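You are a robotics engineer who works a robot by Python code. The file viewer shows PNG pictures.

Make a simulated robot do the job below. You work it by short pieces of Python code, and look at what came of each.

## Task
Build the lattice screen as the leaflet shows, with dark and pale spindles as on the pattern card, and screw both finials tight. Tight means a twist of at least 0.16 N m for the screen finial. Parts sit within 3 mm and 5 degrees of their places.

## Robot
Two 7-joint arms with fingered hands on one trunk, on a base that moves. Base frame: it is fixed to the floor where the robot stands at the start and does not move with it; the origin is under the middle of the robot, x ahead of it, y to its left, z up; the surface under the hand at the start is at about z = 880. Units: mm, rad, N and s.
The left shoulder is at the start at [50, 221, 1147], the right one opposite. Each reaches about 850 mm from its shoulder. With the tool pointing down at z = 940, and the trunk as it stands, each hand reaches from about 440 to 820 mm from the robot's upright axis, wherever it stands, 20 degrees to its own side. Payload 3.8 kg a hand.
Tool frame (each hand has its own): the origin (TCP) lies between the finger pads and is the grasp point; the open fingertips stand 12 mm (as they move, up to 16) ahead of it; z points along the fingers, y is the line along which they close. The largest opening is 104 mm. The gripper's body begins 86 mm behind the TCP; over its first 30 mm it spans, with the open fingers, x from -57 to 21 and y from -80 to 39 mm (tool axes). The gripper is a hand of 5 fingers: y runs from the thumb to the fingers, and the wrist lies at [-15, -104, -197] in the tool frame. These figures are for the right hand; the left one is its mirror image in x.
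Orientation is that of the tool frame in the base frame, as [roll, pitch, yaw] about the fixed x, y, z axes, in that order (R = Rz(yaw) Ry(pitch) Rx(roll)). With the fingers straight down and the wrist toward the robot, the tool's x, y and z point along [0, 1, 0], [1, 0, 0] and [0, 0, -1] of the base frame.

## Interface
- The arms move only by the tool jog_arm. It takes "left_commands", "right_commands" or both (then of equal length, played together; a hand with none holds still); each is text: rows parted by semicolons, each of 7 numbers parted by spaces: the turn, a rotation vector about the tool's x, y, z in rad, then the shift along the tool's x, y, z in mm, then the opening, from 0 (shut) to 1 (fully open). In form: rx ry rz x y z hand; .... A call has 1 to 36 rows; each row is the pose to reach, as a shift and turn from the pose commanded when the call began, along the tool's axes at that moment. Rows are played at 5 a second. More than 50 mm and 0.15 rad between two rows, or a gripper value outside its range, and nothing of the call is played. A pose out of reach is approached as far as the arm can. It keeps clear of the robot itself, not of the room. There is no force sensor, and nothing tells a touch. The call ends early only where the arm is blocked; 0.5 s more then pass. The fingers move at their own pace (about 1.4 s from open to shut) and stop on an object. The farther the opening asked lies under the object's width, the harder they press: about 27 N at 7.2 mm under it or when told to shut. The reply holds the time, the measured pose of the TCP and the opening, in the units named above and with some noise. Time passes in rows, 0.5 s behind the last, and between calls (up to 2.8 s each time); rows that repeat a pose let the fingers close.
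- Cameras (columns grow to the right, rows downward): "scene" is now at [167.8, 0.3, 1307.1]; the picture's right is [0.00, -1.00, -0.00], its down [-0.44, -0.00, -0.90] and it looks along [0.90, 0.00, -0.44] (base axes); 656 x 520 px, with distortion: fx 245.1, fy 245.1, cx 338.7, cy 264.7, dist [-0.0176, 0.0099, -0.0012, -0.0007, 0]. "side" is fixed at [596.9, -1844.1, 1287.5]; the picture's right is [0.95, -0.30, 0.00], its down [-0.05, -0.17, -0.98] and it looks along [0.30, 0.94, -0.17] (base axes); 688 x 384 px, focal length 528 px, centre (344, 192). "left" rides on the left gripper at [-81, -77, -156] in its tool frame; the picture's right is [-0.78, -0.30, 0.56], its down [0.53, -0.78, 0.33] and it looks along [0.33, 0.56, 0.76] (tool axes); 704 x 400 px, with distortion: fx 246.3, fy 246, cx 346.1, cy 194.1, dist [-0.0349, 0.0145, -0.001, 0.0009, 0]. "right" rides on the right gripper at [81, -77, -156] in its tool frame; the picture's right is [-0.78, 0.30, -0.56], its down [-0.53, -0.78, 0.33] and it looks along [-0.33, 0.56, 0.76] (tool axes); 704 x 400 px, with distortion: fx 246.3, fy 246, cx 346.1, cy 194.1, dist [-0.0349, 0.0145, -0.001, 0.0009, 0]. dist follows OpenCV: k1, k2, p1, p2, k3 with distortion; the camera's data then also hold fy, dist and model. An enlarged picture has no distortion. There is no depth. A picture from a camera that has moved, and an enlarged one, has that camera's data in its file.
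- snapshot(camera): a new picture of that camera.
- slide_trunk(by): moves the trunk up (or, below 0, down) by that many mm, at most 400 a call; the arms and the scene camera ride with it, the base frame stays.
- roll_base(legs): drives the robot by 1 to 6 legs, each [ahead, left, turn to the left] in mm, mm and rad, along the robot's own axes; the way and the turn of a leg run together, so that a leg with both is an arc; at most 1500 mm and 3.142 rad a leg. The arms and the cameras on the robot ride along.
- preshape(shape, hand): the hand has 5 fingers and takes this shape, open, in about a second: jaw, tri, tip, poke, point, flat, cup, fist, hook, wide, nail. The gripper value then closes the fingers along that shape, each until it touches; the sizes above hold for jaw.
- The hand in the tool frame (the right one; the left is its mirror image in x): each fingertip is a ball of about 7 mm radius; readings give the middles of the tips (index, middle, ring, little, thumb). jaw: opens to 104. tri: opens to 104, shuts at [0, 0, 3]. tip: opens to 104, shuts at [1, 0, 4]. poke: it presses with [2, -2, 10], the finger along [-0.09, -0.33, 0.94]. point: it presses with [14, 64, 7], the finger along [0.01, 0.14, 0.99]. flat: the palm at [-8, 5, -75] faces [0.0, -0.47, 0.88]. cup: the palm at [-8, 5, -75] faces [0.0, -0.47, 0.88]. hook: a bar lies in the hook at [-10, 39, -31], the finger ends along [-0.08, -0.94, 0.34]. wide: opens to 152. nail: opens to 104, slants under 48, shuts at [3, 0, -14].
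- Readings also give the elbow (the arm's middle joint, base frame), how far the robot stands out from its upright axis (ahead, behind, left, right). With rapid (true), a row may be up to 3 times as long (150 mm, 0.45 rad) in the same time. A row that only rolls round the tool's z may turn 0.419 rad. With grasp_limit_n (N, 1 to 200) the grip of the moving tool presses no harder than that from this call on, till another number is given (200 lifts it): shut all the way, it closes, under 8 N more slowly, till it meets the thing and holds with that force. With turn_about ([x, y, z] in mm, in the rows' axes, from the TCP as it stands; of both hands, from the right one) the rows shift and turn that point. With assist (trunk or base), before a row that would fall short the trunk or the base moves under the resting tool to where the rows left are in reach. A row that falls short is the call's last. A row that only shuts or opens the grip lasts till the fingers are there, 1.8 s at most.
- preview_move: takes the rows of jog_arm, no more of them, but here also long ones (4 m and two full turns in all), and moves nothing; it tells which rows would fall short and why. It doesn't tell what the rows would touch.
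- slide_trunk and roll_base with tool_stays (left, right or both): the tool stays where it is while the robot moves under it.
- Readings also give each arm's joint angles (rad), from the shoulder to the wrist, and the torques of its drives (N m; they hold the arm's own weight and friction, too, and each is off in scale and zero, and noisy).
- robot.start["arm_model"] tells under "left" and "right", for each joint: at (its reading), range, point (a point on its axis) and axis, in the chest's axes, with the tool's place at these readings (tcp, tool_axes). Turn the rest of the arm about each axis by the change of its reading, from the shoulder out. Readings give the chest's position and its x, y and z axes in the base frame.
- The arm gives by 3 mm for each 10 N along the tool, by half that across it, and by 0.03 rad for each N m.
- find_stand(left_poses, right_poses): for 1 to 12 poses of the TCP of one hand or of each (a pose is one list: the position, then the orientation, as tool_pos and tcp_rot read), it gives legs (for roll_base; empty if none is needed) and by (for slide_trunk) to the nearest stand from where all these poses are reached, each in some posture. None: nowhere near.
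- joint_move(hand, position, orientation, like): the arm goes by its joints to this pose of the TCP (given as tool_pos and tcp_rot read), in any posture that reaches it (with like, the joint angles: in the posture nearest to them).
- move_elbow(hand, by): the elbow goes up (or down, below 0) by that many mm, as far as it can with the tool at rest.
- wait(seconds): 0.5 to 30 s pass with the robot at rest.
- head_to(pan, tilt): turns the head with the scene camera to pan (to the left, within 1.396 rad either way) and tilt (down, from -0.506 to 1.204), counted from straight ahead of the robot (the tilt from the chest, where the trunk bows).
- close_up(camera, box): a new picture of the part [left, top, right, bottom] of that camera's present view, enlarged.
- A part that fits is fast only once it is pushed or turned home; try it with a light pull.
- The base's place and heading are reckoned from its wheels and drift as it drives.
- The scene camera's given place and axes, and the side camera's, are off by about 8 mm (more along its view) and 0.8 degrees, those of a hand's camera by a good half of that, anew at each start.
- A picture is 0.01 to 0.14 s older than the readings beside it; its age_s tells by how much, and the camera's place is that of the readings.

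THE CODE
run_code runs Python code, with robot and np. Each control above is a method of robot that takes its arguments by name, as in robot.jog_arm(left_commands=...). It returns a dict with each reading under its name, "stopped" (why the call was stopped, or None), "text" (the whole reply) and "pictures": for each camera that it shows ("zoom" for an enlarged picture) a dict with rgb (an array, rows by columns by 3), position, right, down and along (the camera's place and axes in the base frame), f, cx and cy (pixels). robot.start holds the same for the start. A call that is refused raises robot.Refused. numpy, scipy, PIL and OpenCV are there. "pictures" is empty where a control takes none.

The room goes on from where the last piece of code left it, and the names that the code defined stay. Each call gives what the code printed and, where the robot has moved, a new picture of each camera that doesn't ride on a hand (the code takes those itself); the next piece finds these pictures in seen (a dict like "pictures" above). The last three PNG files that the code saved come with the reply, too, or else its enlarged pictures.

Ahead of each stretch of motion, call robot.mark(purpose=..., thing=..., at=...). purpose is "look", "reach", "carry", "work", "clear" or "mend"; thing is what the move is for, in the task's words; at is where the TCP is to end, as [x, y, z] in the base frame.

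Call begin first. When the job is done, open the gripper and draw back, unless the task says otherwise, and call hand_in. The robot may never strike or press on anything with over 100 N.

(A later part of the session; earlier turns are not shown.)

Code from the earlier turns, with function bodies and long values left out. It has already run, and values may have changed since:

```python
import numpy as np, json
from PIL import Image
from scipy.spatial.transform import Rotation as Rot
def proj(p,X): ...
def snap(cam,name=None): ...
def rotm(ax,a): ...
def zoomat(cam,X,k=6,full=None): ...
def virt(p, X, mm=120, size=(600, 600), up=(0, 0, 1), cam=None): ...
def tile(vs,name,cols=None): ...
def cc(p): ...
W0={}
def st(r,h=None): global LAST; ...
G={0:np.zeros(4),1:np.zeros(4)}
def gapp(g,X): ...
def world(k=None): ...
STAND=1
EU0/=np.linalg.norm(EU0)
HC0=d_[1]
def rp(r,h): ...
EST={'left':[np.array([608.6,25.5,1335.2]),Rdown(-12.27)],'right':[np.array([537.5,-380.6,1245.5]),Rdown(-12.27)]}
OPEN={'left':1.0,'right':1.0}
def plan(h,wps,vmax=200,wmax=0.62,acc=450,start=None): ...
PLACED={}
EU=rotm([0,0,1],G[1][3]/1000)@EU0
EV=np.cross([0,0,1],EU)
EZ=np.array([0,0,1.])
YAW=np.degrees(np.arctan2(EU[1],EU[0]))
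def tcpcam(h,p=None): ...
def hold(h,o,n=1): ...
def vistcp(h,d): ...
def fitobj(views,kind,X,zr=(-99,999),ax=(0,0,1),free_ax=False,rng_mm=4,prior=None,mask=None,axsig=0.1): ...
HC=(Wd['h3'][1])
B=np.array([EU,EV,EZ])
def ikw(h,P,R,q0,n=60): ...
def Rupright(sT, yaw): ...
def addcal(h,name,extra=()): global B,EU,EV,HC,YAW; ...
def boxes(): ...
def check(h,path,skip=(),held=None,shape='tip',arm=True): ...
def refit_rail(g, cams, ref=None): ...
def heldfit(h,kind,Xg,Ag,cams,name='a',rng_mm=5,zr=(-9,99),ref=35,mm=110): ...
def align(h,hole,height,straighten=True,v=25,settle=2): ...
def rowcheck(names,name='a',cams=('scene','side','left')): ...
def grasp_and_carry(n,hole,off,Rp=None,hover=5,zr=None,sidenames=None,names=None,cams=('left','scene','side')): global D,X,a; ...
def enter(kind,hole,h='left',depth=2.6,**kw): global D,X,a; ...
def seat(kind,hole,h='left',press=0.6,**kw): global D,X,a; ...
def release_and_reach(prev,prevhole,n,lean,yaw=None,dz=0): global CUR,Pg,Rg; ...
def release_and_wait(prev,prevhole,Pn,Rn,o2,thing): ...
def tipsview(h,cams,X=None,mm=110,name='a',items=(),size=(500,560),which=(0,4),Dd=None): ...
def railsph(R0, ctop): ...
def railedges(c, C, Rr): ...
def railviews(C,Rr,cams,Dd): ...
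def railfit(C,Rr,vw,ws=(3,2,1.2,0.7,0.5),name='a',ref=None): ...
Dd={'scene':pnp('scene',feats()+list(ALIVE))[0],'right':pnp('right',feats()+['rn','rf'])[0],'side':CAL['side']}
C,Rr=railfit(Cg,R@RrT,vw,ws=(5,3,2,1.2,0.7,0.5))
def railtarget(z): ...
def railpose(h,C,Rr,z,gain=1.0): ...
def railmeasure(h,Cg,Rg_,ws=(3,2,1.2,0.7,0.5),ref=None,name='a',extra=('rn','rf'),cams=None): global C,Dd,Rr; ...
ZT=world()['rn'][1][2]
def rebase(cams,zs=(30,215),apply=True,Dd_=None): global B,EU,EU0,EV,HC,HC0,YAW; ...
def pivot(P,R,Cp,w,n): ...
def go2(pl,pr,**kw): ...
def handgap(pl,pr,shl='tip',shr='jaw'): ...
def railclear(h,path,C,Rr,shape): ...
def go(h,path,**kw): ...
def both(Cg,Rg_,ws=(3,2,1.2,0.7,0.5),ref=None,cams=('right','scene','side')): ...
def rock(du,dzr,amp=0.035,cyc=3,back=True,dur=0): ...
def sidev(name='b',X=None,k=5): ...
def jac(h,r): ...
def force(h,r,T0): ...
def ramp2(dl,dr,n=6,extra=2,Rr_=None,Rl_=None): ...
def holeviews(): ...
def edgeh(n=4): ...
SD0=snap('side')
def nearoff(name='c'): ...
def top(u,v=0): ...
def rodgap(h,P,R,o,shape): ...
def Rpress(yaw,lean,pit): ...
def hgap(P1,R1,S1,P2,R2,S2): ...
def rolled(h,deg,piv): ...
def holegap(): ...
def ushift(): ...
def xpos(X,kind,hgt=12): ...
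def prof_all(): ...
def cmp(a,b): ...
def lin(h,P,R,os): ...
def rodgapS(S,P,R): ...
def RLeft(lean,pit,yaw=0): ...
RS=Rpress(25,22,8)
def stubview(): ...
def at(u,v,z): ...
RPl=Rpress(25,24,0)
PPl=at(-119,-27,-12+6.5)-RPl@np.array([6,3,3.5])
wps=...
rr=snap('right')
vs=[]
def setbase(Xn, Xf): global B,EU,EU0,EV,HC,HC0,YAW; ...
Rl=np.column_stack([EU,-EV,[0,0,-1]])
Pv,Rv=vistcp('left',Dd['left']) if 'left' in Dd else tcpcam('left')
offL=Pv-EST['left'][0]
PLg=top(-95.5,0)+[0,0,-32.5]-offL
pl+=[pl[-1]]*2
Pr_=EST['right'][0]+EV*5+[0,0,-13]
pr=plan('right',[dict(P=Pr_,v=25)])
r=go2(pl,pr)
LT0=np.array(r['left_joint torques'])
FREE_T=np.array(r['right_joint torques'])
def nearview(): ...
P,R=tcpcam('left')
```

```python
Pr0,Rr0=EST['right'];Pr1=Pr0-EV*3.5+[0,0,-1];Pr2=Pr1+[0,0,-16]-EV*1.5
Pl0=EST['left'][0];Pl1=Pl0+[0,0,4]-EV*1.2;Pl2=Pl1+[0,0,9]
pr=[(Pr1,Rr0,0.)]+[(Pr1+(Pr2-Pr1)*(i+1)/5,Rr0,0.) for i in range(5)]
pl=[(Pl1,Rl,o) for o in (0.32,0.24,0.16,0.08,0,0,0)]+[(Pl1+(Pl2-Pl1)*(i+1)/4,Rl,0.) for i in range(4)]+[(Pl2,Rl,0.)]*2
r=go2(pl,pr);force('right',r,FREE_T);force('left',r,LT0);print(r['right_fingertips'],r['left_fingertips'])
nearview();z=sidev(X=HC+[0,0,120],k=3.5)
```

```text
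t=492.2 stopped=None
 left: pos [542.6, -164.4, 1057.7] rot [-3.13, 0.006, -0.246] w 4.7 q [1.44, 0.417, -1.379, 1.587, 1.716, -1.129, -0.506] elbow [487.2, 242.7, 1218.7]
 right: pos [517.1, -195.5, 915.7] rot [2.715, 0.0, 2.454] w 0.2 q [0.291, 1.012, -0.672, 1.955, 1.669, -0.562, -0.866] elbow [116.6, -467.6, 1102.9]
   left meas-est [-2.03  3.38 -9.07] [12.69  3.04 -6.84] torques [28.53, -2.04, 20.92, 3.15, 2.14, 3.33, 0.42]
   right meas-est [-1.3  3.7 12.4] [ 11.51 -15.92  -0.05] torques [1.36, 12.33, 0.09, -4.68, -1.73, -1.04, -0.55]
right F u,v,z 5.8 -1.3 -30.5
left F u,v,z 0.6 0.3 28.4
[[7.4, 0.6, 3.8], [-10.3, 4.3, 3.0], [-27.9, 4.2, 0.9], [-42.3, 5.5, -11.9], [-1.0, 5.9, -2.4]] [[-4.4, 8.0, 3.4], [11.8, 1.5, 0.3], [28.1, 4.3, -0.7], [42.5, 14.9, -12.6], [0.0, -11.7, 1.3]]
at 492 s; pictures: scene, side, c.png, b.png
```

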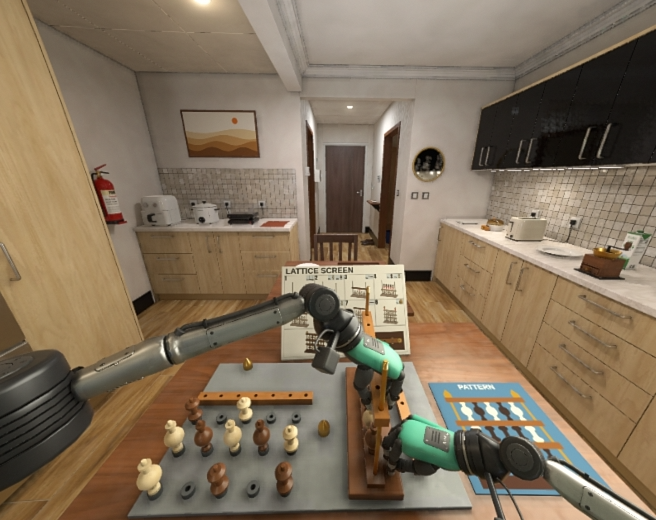

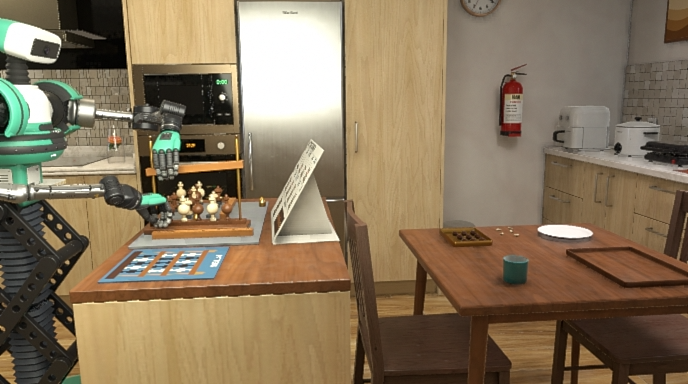

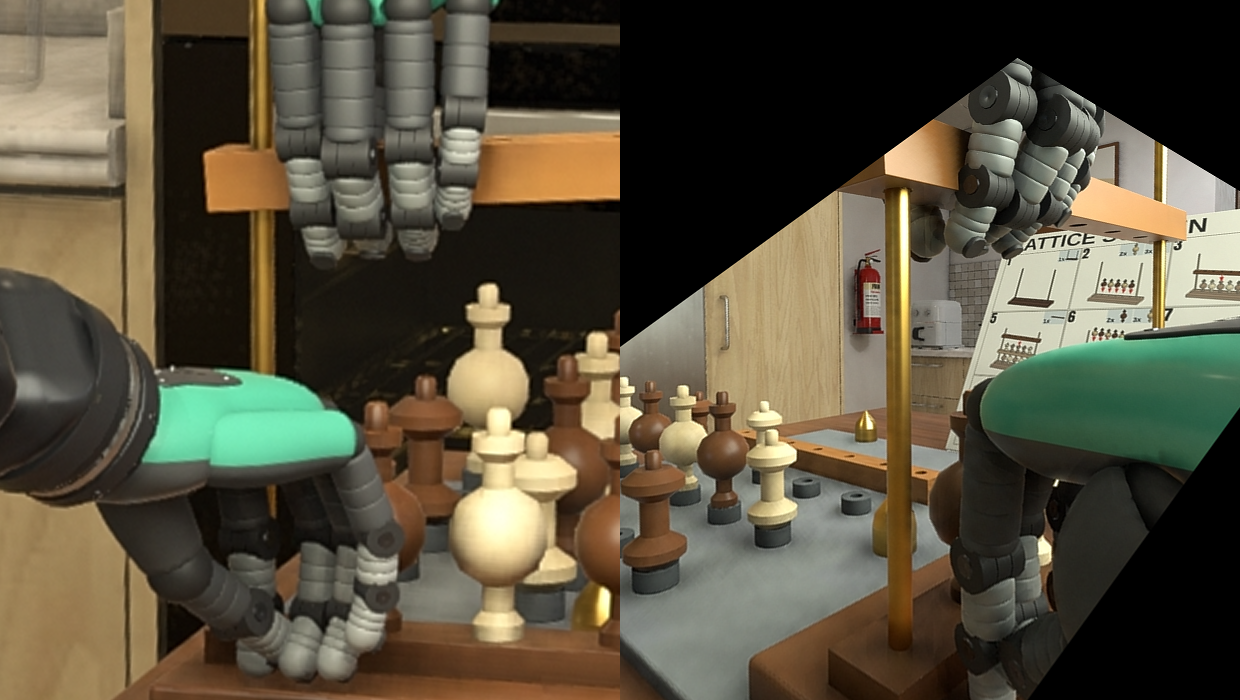

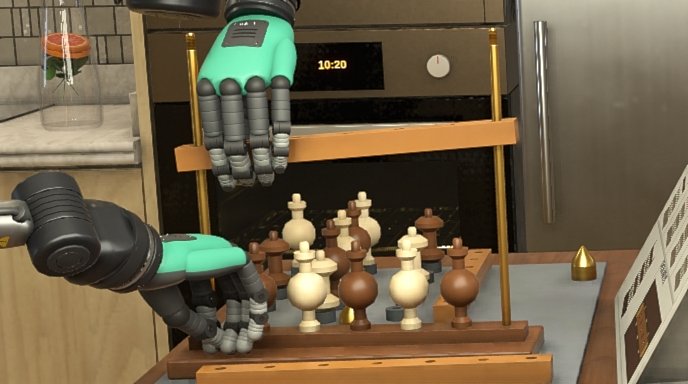

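```python
dl=np.array([0,0,11.])-EV*4-EU*3;dr=np.array([0,0,-9.5])-EV*1.5
n=9;Pl0,Rl0=EST['left'];Pr0,Rr0=EST['right']
pl=[(Pl0+dl*(i+1)/n,Rl0,0.) for i in range(n)];pr=[(Pr0+dr*min(1,(i+1)/4),Rr0,0.) for i in range(n)]
r=go2(pl+[pl[-1]]*2,pr);force('right',r,FREE_T);force('left',r,LT0);print(r['right_fingertips'],r['left_fingertips'])
nearview();z=sidev(X=HC+[0,0,120],k=3.5)
```

```text
t=494.5 stopped=None
 left: pos [541.1, -167.4, 1059.4] rot [-3.121, 0.017, -0.244] w 4.1 q [1.447, 0.405, -1.379, 1.58, 1.716, -1.141, -0.49] elbow [488.1, 241.2, 1221.7]
 right: pos [517.8, -197.1, 916.6] rot [2.702, -0.007, 2.452] w 0.2 q [0.274, 1.014, -0.658, 1.953, 1.702, -0.557, -0.899] elbow [116.9, -467.1, 1102.7]
   left meas-est [  0.33   3.55 -18.37] [24.06 11.58 -4.98] torques [35.55, -4.22, 28.84, 5.86, 4.23, 4.07, 0.63]
   right meas-est [-0.24  3.56 22.8 ] [ 25.98 -18.79  -2.19] torques [-7.42, 15.82, -7.72, -11.69, -3.5, -2.43, -0.94]
right F u,v,z 5.6 -3.3 -52.4
left F u,v,z -4.6 0.9 48.2
[[6.5, 0.8, 3.5], [-10.3, 4.3, 3.0], [-27.9, 4.2, 0.9], [-42.3, 5.5, -11.9], [-1.0, 5.9, -2.4]] [[-3.8, 9.1, 3.6], [11.9, 2.6, 2.5], [27.9, 5.8, 1.3], [42.7, 17.1, -11.8], [0.0, -11.7, 1.3]]
at 495 s; pictures: scene, side, c.png, b.png
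```

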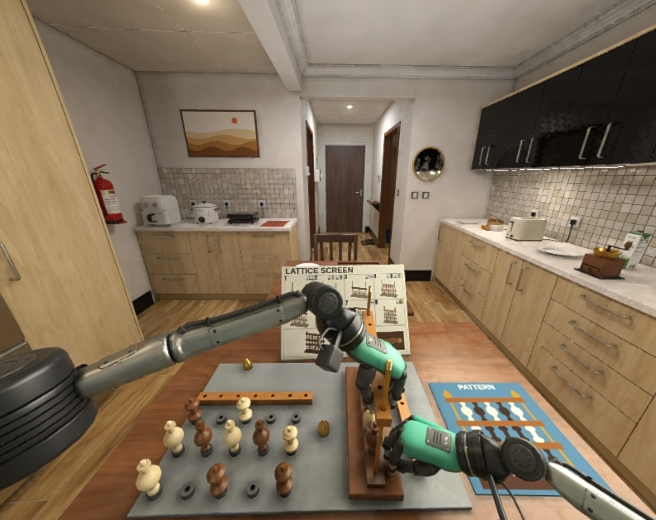

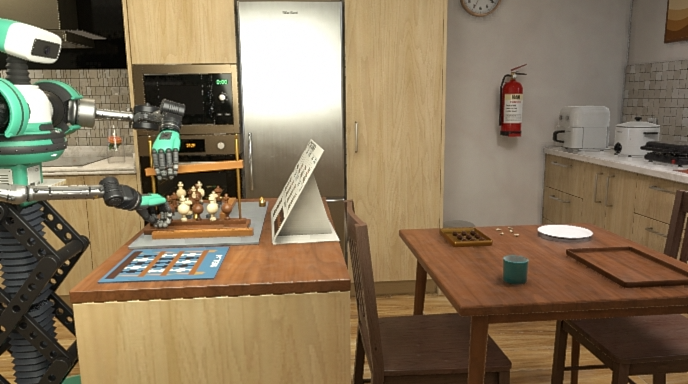

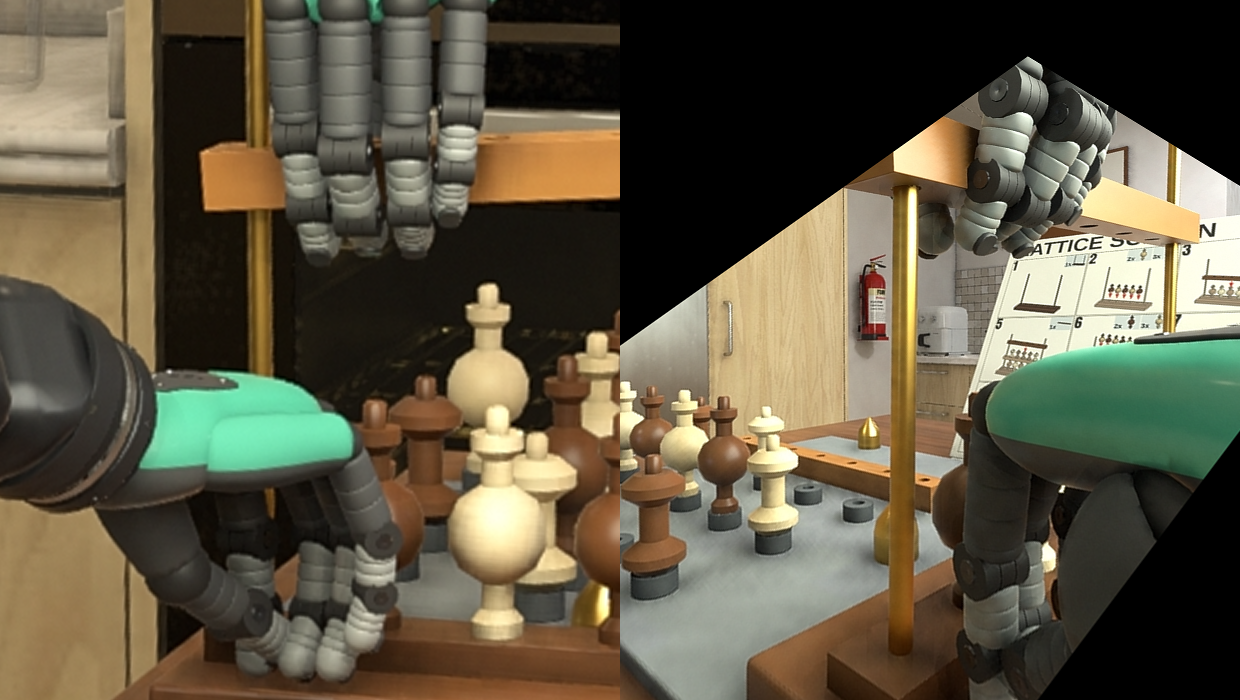

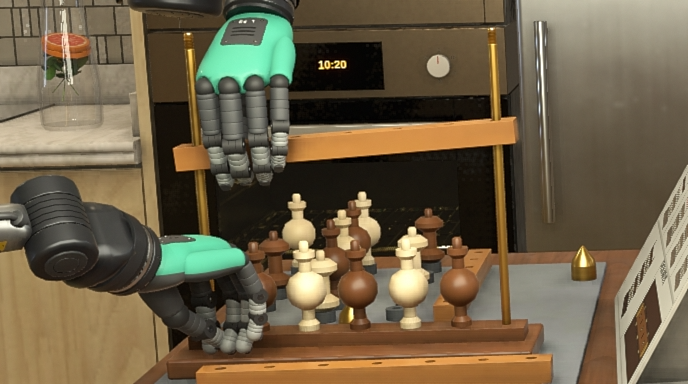

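```python
dl=np.array([0,0,6.5])+EV*1-EU*3;dr=np.array([0,0,-2.0])
n=6;Pl0,Rl0=EST['left'];Pr0,Rr0=EST['right']
pl=[(Pl0+dl*(i+1)/n,Rl0,0.) for i in range(n)];pr=[(Pr0+dr*min(1,(i+1)/2),Rr0,0.) for i in range(n)]
r=go2(pl+[pl[-1]]*2,pr);force('right',r,FREE_T);force('left',r,LT0);print(r['right_fingertips'],r['left_fingertips'])
z=sidev(X=HC+[0,0,120],k=3.5)
```

```text
t=495.6 stopped=stopped in row 4 (left hand): the arm was blocked; the commanded pose is now the measured one
 left: pos [539.9, -167.7, 1056.0] rot [-3.121, 0.019, -0.246] w 5.2 q [1.438, 0.401, -1.375, 1.578, 1.71, -1.145, -0.492] elbow [486.7, 239.7, 1218.2]
 right: pos [518.0, -196.3, 915.9] rot [2.694, -0.012, 2.456] w 0.2 q [0.269, 1.009, -0.651, 1.953, 1.707, -0.56, -0.902] elbow [114.6, -468.5, 1101.2]
   left meas-est [  1.81   1.57 -28.27] [24.55 13.5  -7.  ] torques [21.59, 0.4, 14.62, 1.8, 0.76, 1.58, 0.07]
   right meas-est [-0.04  4.36 24.1 ] [ 35.37 -19.94   1.66] torques [9.98, 10.64, 7.49, 3.55, -0.19, 0.58, -0.3]
right F u,v,z -0.4 -4.4 -4.1
left F u,v,z 1.0 3.3 13.2
[[7.6, 1.6, 2.5], [-10.3, 4.3, 3.0], [-27.9, 4.2, 0.9], [-42.3, 5.5, -11.9], [-1.0, 5.9, -2.4]] [[-3.8, 9.1, 3.6], [11.1, 0.4, 1.5], [28.0, 2.5, -0.2], [43.1, 13.5, -11.7], [-1.9, -11.4, 1.9]]
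at 497 s; pictures: scene, side, b.png
```

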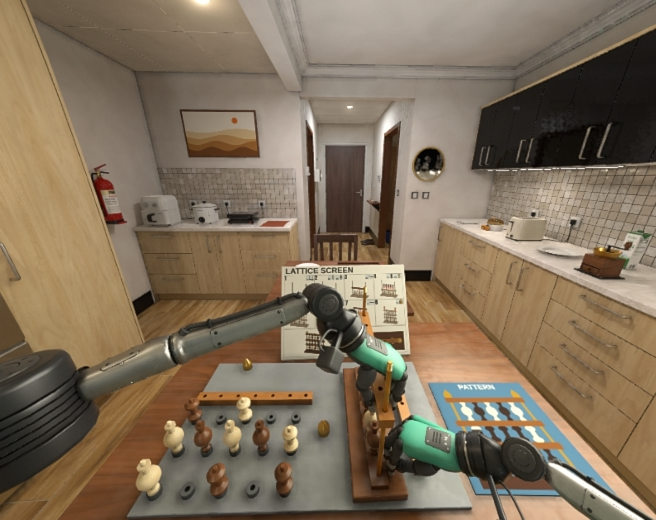

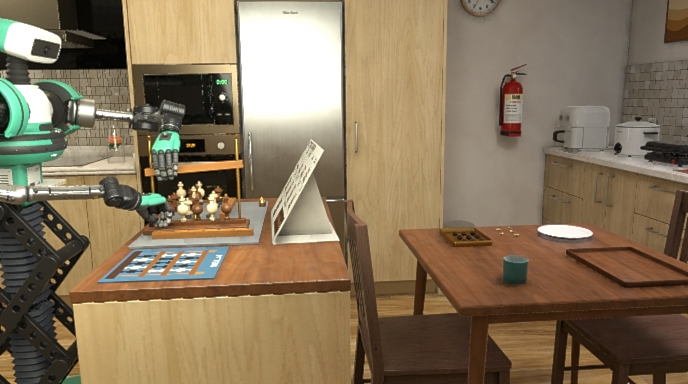

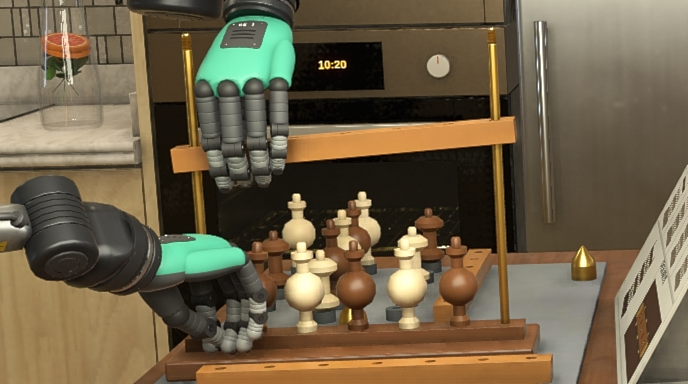

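```python
def roddirs():
    out=[]
    for n,u in(('near',-128),('far',128)):
        pass
both(C-EV*3-EU*1.5,Rot.from_rotvec(EZ*0.012).as_matrix()@Rr,ref=HC[2]+70,cams=('scene','side','right'))
rr=snap('right');vs=[]
def underview(name='c'):
    vs=[]
    for u in (-128,128):
        X=C+Rr[:,0]*u+[0,0,-12];z=zoomat('right',X,k=5 if u<0 else 8);vs.append(virt(z,X,45,(440,440),cam=cc(z)))
    X=C-Rr[:,0]*128;z=zoomat('scene',X,k=8);vs.append(virt(z,X,30,(440,440),cam=cc(z)))
    tile(vs,name,cols=3)
underview()
```

```text
pnp scene 19 noise [-0.18  0.41 -0.46 -0.05  0.25  0.12] med 0.13 bad []
  pnp right 10 noise [-0.96 -0.43  0.41  1.22 -2.77  1.  ] med 0.06 bad []
  rail 390 / 754 near hole-rod [ 0.14 -5.48 75.74] far [-0.54 -1.02 93.84] roll deg 0.63
  vis-est [-0.86  0.79 -0.46] top centre in tool [ -87.12  146.91 -129.  ] rail x in tool [-89.12  43.72  12.13]
   left tips in rail [array([-105.35,   -6.15,  -34.56]), array([-102.81,   14.27,  -32.83])]
   right tips in rail [array([-131.99,  -25.49, -171.2 ]), array([ -99.41,  -39.92, -171.09]), array([ -87.56,  -50.16, -159.8 ]), array([-123.04,  -27.72, -165.59])]
at 523 s; pictures: a.png, b.png, c.png
```

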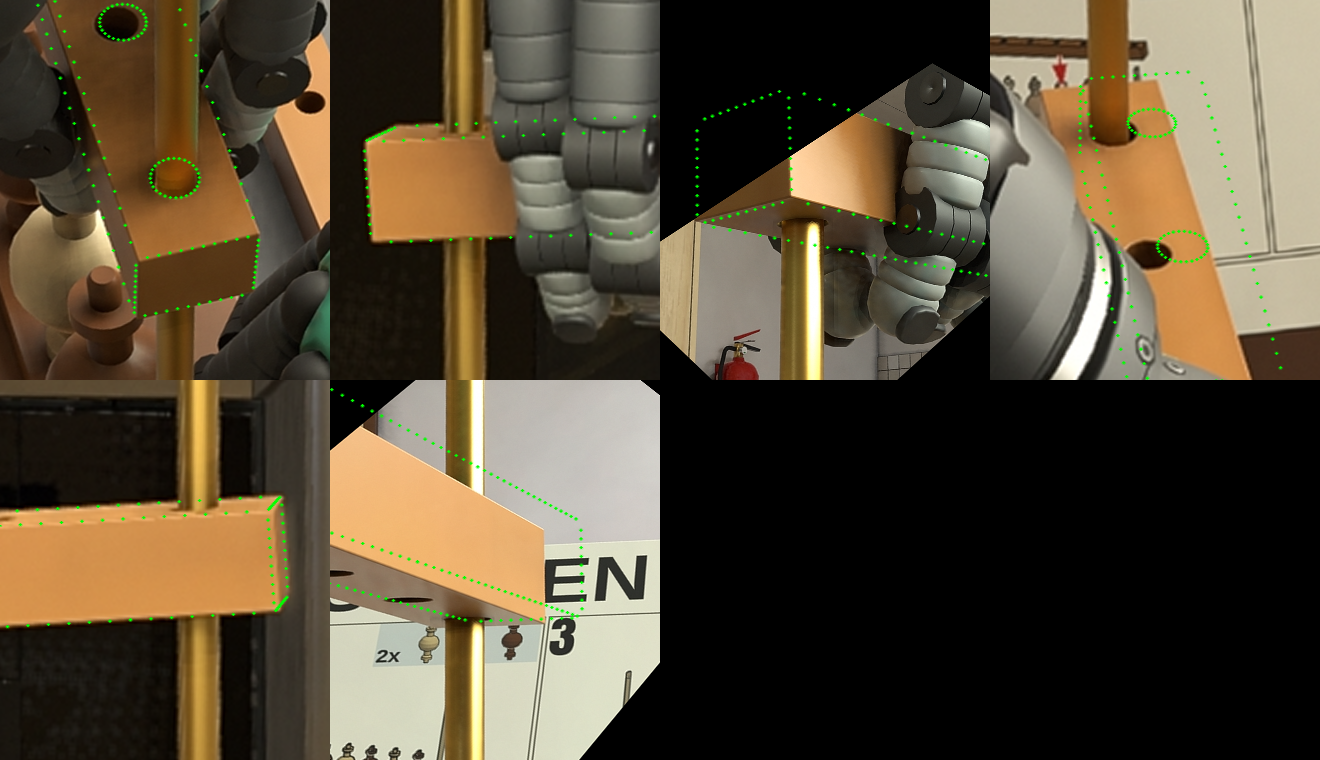

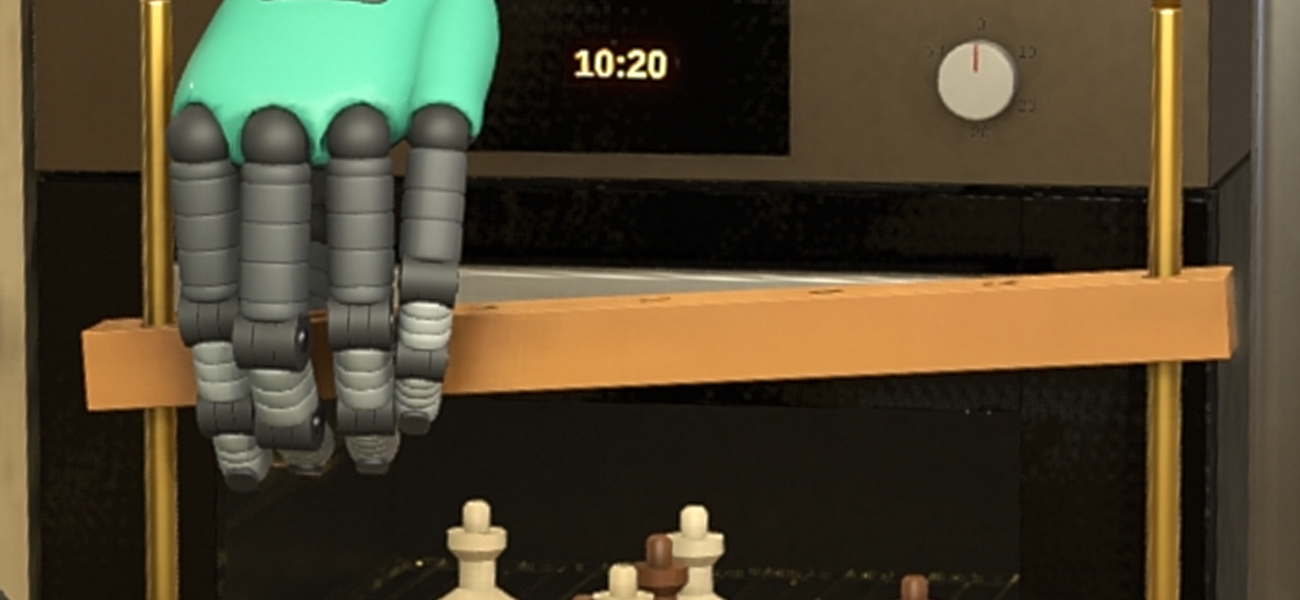

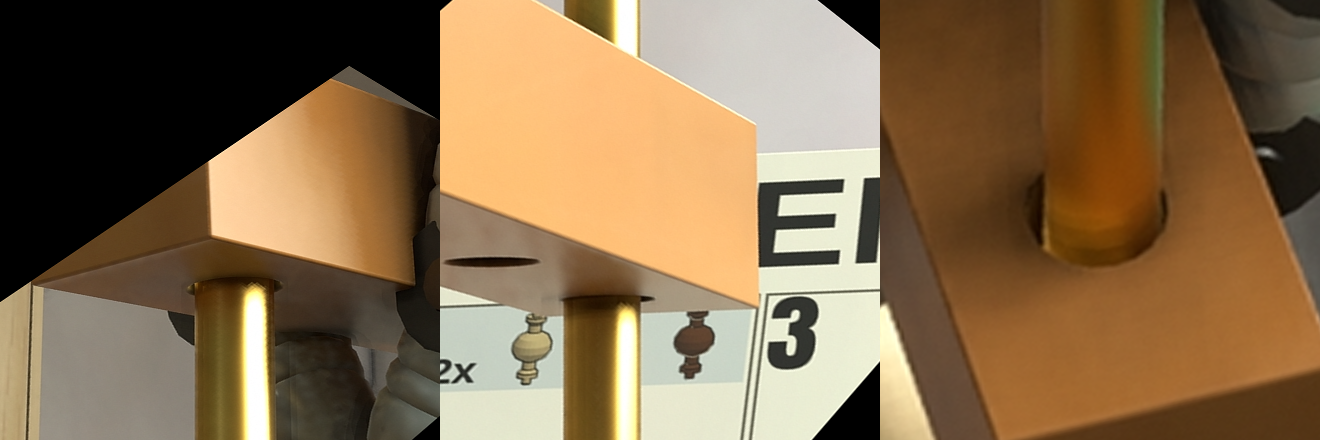

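```python
Cg=C+EV*3.8;Rg_=Rot.from_rotvec(EZ*0.031).as_matrix()@Rr
railmeasure('right',Cg,Rg_,ref=HC[2]+70,extra=(),cams=['scene','side','right'])
X=HC+EU*-150+[0,0,-20];z=zoomat('right',X,k=2.5);tile([virt(z,X,130,(800,600),cam=cc(z))],'c')
```

```text
pnp scene 19 noise [-0.11  0.28 -0.66 -0.29  0.22  0.03] med 0.13 bad []
  pnp right 10 noise [-0.95 -0.29  0.39  1.44 -2.91  0.86] med 0.05 bad []
  rail 694 / 1002 near hole-rod [-0.19 -5.45 75.88] far [-1.06  6.67 92.87] roll deg 0.4
  vis-est [-0.88  0.72 -0.53] top centre in tool [ -85.13  149.85 -127.19] rail x in tool [-87.78  45.9   13.67]
at 523 s; pictures: a.png, c.png
```

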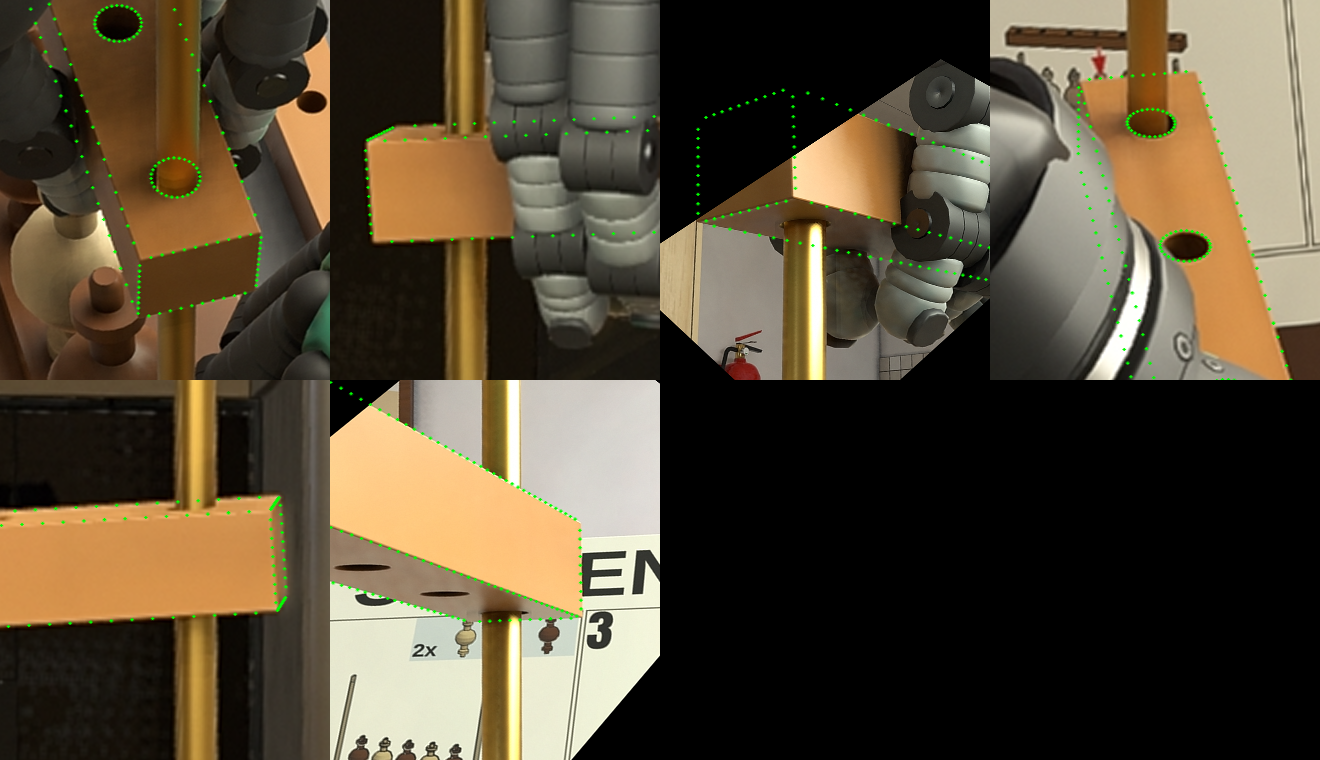

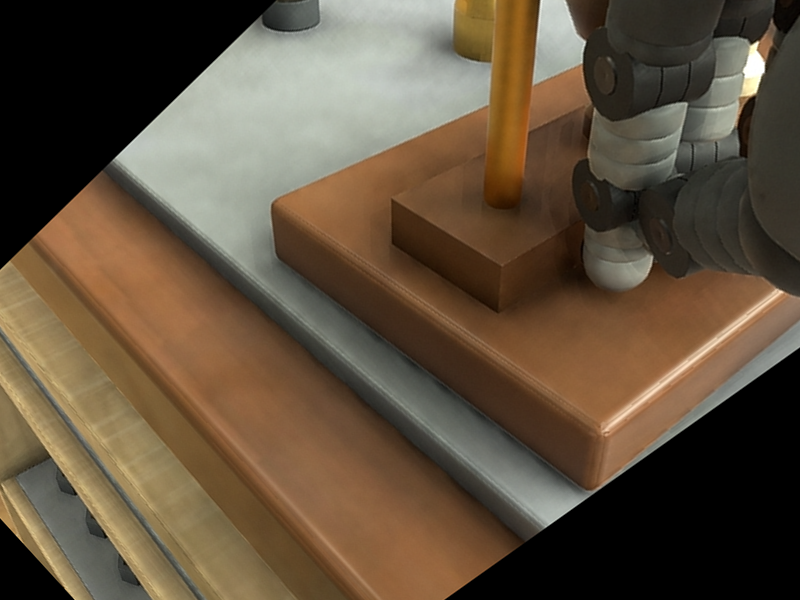

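```python
def relz(show=True):
    out=[];ims=[]
    for u in (-128,128):
        Xh=C+Rr[:,0]*u;Xt=Xh.copy();Xt[2]=ZT
        z=zoomat('side',Xt,k=8,full=SD0);v=virt(z,Xt,16,(160,160),cam=cc(z));g=v['rgb'][...,0].astype(float)-v['rgb'][...,2]
        col=g[100:150].mean(0);col=np.clip(col-np.percentile(col,20),0,None);xc=int(round((col*np.arange(160)).sum()/col.sum()))
        p=v['rgb'][:,xc-20:xc+20,0].astype(float).mean(1);lo=p[:30].mean();k=np.argmax(p>lo+35);zt=ZT-(k-1+(lo+35-p[k-1])/(p[k]-p[k-1])-79.5)/10;ims.append(v['rgb'])
        X=C+Rr[:,0]*(u+np.sign(u)*10)+Rr[:,1]*(-12)+Rr[:,2]*-20
        z=zoomat('side',X,k=8,full=SD0);v=virt(z,X,16,(160,160),cam=cc(z));p=v['rgb'][:,55:105,0].astype(float).mean(1);hi=p[30:50].mean();lo=p[110:130].mean();zb=X[2]-((((p[50:110]-lo)/(hi-lo)).sum()+50)-80)/10;ims.append(v['rgb'])
        out.append((zt,zb-np.sign(u)*10*Rr[2,0]))
    print('rod tops',[round(o[0],2) for o in out],'top to rail bottom: near %.2f far %.2f  tilt %.2f'%(out[0][0]-out[0][1],out[1][0]-out[1][1],out[0][0]-out[0][1]-out[1][0]+out[1][1]))
    if show: tile(ims,'a',cols=4)
relz()
```

```text
rod tops [np.float64(1181.84), np.float64(1182.39)] top to rail bottom: near 116.53 far 99.94  tilt 16.59
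at 523 s; pictures: a.png
```

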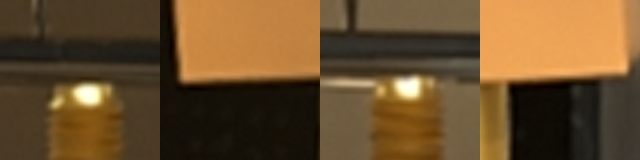

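```python
r=robot.wait(seconds=0.5);st(r);force('right',r,FREE_T);force('left',r,LT0)
vs=[]
for cam,u,dz,k in (('scene',-128,0,8),('scene',128,0,10),('side',-128,0,12),('right',-128,-20,8),('right',128,-20,10),('side',128,0,12)):
    X=C+Rr[:,0]*u+Rr[:,2]*dz;z=zoomat(cam,X,k=k,full=SD0 if cam=='side' else None);cam_=cc(z);vs.append(virt(z,X,22,(440,440),cam=cam_));d=X-np.array(cam_['position']);print(cam,u,(d@Rr).round(0))
tile(vs,'a',cols=3)
```

```text
t=523.2 stopped=None
 left: pos [540.3, -166.1, 1056.2] rot [-3.12, 0.019, -0.241] w 5.3 q [1.436, 0.403, -1.375, 1.58, 1.707, -1.143, -0.487] elbow [484.9, 240.6, 1216.8]
 right: pos [518.2, -196.3, 916.0] rot [2.696, -0.007, 2.452] w 0.2 q [0.271, 1.009, -0.653, 1.953, 1.702, -0.559, -0.901] elbow [114.6, -468.5, 1101.2]
right F u,v,z -0.4 -2.8 -4.6
left F u,v,z 0.4 4.0 11.4
scene -128 [ 258.  -90. -371.]
scene 128 [ 514.  -90. -371.]
side -128 [-418. 1632. -187.]
right -128 [123. 106.  36.]
right 128 [379. 106.  36.]
side 128 [-162. 1632. -187.]
at 523 s; pictures: scene, side, a.png
```

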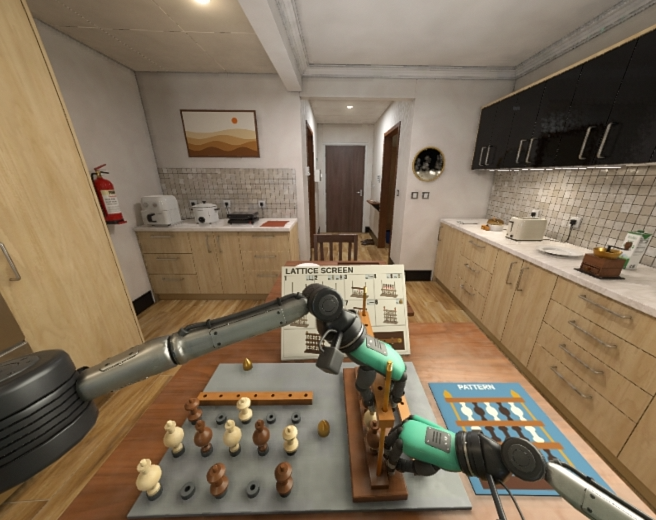

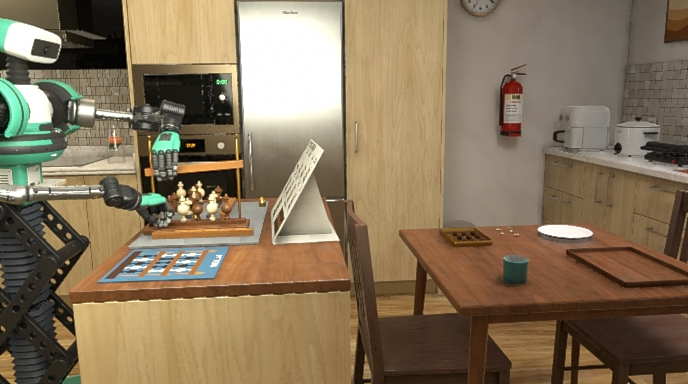

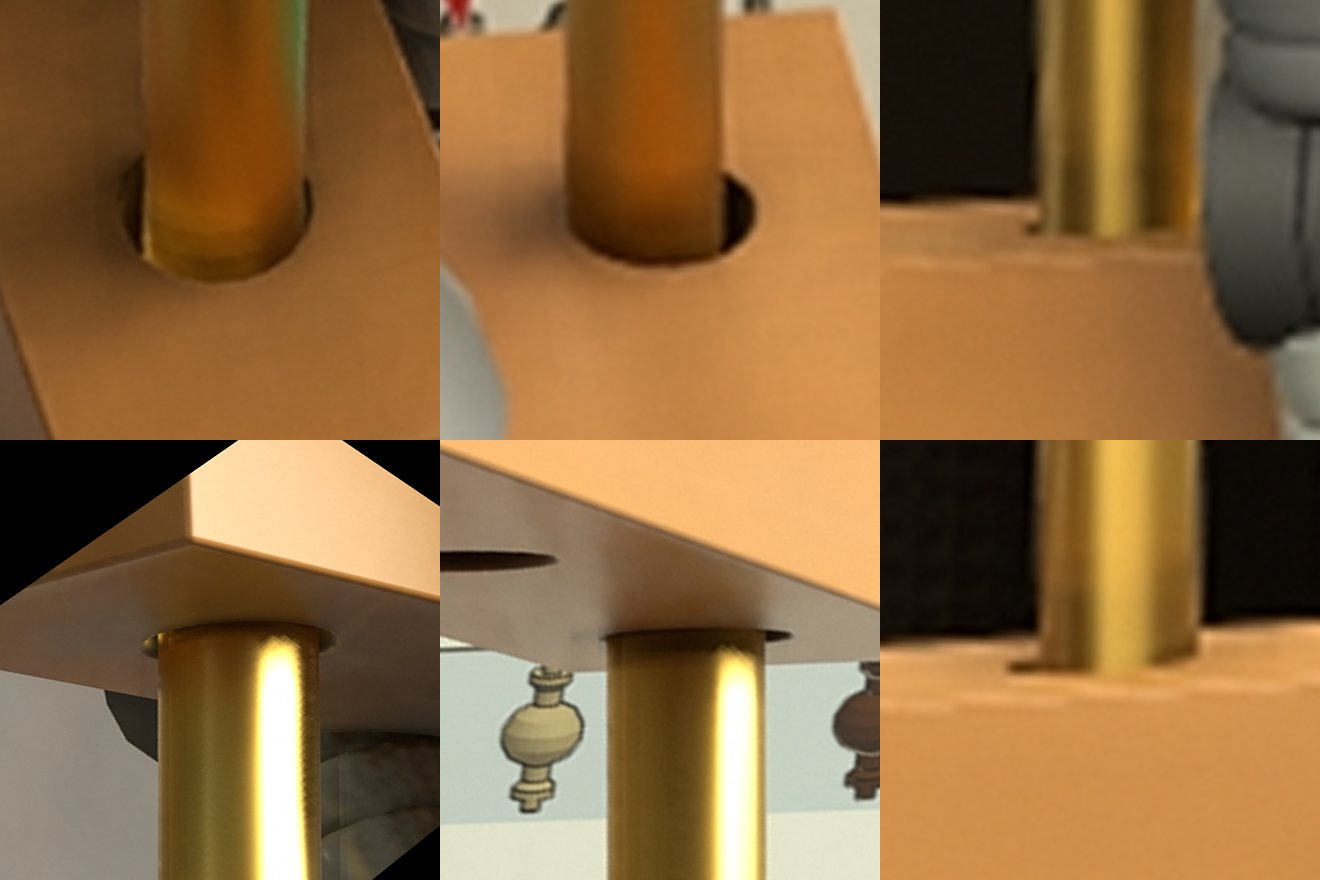

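```python
for h in('left','right'): EST[h]=list(rp(LAST,h))
Pl0,Rl0=EST['left'];Pr0,Rr0=EST['right'];ax=Rr[:,0];piv=Pl0+Rl0@np.array([0,0,-13])
def lp(deg,dz):
    Rw=Rot.from_rotvec(ax*np.radians(deg)).as_matrix();return (piv+Rw@(Pl0-piv)+[0,0,dz],Rw@Rl0,0.)
angs=[0,0,0,0,0,2.5,5,7.5,10,7,3,-1,-5,-8,-5,-1,3,7,10,7,3,0,0,0]
dzs=[0,0,2,5]+[8]*20
pl=[lp(a,d) for a,d in zip(angs,dzs)]
Pr1=Pr0+[0,0,-19]-EV*1;pr=[(Pr0+(Pr1-Pr0)*min(1,(i+1)/4),Rr0,0.) for i in range(len(pl))]
r=go2(pl[:9]+[pl[8]]*2,pr[:11]);force('right',r,FREE_T);force('left',r,LT0);print(r['left_fingertips'])
def fourholes():
    vs=[]
    for cam,u,dz,k in (('scene',-128,0,8),('right',-128,-20,6),('right',128,-20,10)):
        X=C+Rr[:,0]*u+Rr[:,2]*dz;z=zoomat(cam,X,k=k);vs.append(virt(z,X,30,(440,440),cam=cc(z)))
    tile(vs,'c',cols=3)
fourholes();z=sidev(X=HC+[0,0,120],k=3.5)
```

```text
t=525.8 stopped=None
 left: pos [541.4, -164.6, 1059.1] rot [-2.943, 0.025, -0.224] w 3.1 q [1.518, 0.307, -1.428, 1.501, 1.672, -1.276, -0.412] elbow [486.4, 210.5, 1241.4]
 right: pos [518.2, -196.1, 916.2] rot [2.674, -0.003, 2.457] w 0.2 q [0.25, 0.995, -0.637, 1.943, 1.735, -0.552, -0.953] elbow [111.5, -462.1, 1097.2]
   left meas-est [ 0.69 -0.71 -5.35] [ 2.58 -2.    1.35] torques [26.16, 0.19, 17.8, 3.56, 2.37, -0.14, 0.11]
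   right meas-est [ 0.24  1.17 19.2 ] [ 14.47 -17.05   4.89] torques [-4.49, 14.88, -4.41, -8.83, -2.82, -1.57, -0.71]
right F u,v,z 3.7 -3.7 -42.6
left F u,v,z -6.8 8.5 27.0
[[-7.0, 10.0, 4.4], [11.6, 1.9, 0.6], [27.5, 4.0, 0.5], [43.1, 15.4, -12.6], [-1.2, -11.1, 2.1]]
at 526 s; pictures: scene, side, c.png, b.png
```

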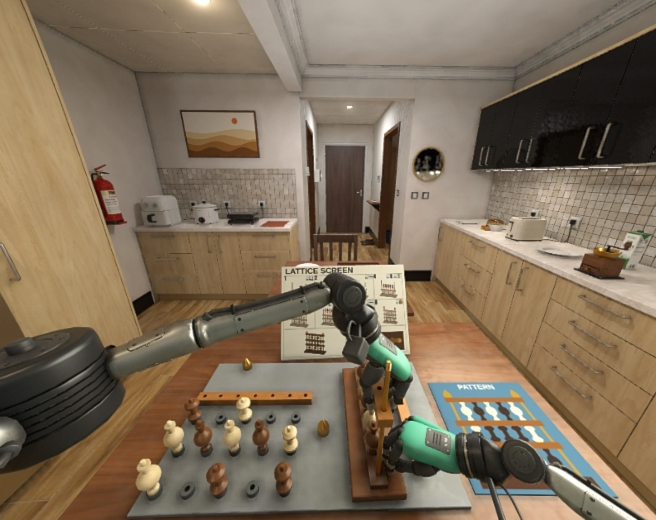

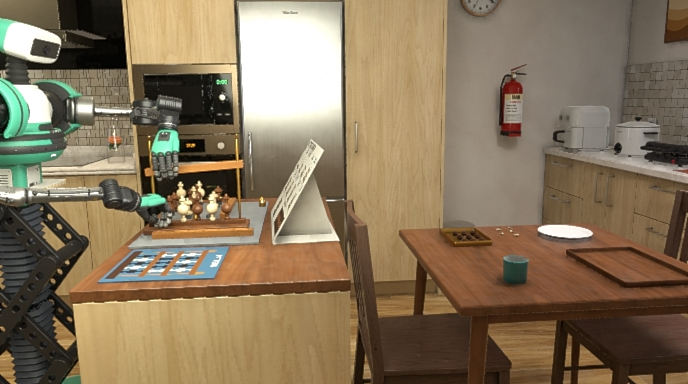

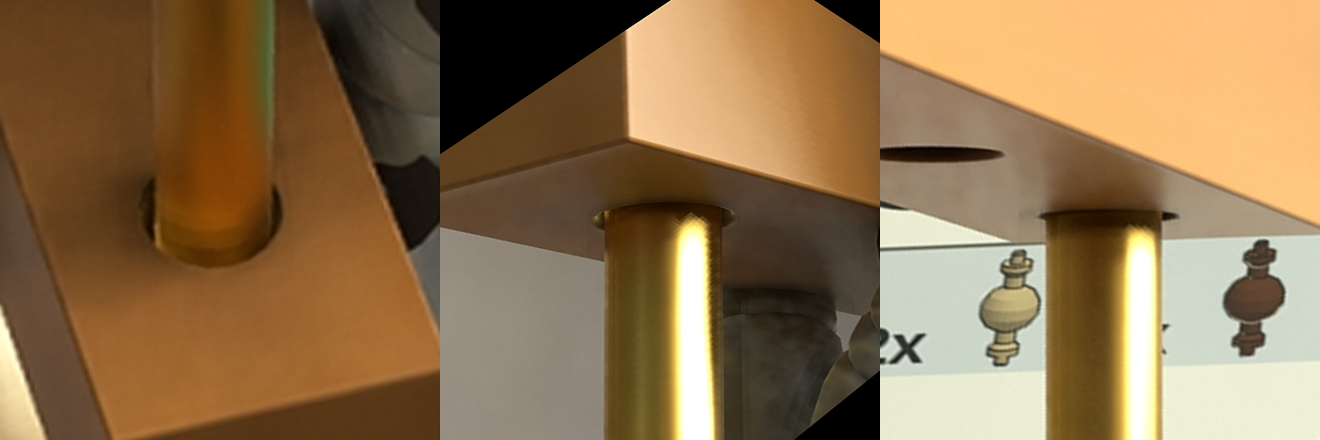

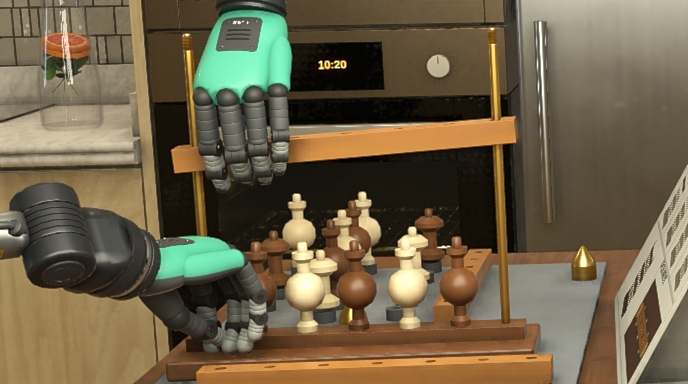

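```python
def roll_left(deg,n,pivz=-20,d=(0,0,0),dr=(0,0,0)):
    P0_,R0_=EST['left'];pv=P0_+R0_@np.array([0,0,pivz]);pl=[]
    for i in range(n):
        t=(i+1)/n;Rw=Rot.from_rotvec(ax*np.radians(deg)*t).as_matrix();pl.append((pv+Rw@(P0_-pv)+np.array(d)*t,Rw@R0_,0.))
    check('left',pl,shape='jaw',skip=('A2','C5'))
    pr=[(EST['right'][0]+np.array(dr)*(i+1)/n,EST['right'][1],0.) for i in range(n)]
    r=go2(pl+[pl[-1]]*2,pr);force('right',r,FREE_T);force('left',r,LT0);print(r['left_fingertips']);return r
setbase(C-Rr[:,0]*128+EU*0.38-EV*0.4,C+Rr[:,0]*128+EU*1.02+EV*0.75)
r=roll_left(12,6,d=(0,0,-2),dr=(0,0,-2.5))
fourholes();z=zoomat('scene',C-Rr[:,0]*110,k=4);tile([virt(z,C-Rr[:,0]*100,130,(700,700),cam=cc(z))],'b')
```

```text
HC [ 636.2  -188.3   919.58] YAW -10.736057042521049
  clear [('rn', (5.0, 3, 53))] joint margin 0.57 ikerr 0.0 rows 6
t=527.4 stopped=None
 left: pos [541.8, -160.6, 1060.4] rot [-2.737, 0.034, -0.201] w 3.1 q [1.62, 0.18, -1.511, 1.384, 1.681, -1.415, -0.356] elbow [487.0, 172.2, 1264.2]
 right: pos [518.1, -196.2, 916.1] rot [2.671, -0.003, 2.456] w 0.2 q [0.25, 1.0, -0.632, 1.95, 1.742, -0.552, -0.951] elbow [112.7, -462.2, 1098.5]
   left meas-est [ 0.42 -0.63 -3.28] [0.47 2.45 4.41] torques [25.8, 0.4, 15.59, 2.06, 1.92, -1.66, 0.09]
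   right meas-est [ 0.14  1.07 21.6 ] [ 16.78 -18.96   3.87] torques [-5.65, 15.62, -5.41, -11.26, -3.21, -1.92, -0.76]
right F u,v,z 6.0 -4.3 -48.0
left F u,v,z -6.0 8.7 25.0
[[-8.2, 11.4, 5.2], [11.6, 1.9, 0.6], [27.6, 4.7, -0.3], [43.1, 15.4, -12.6], [-1.7, -10.0, 1.9]]
at 527 s; pictures: scene, side, c.png, b.png
```

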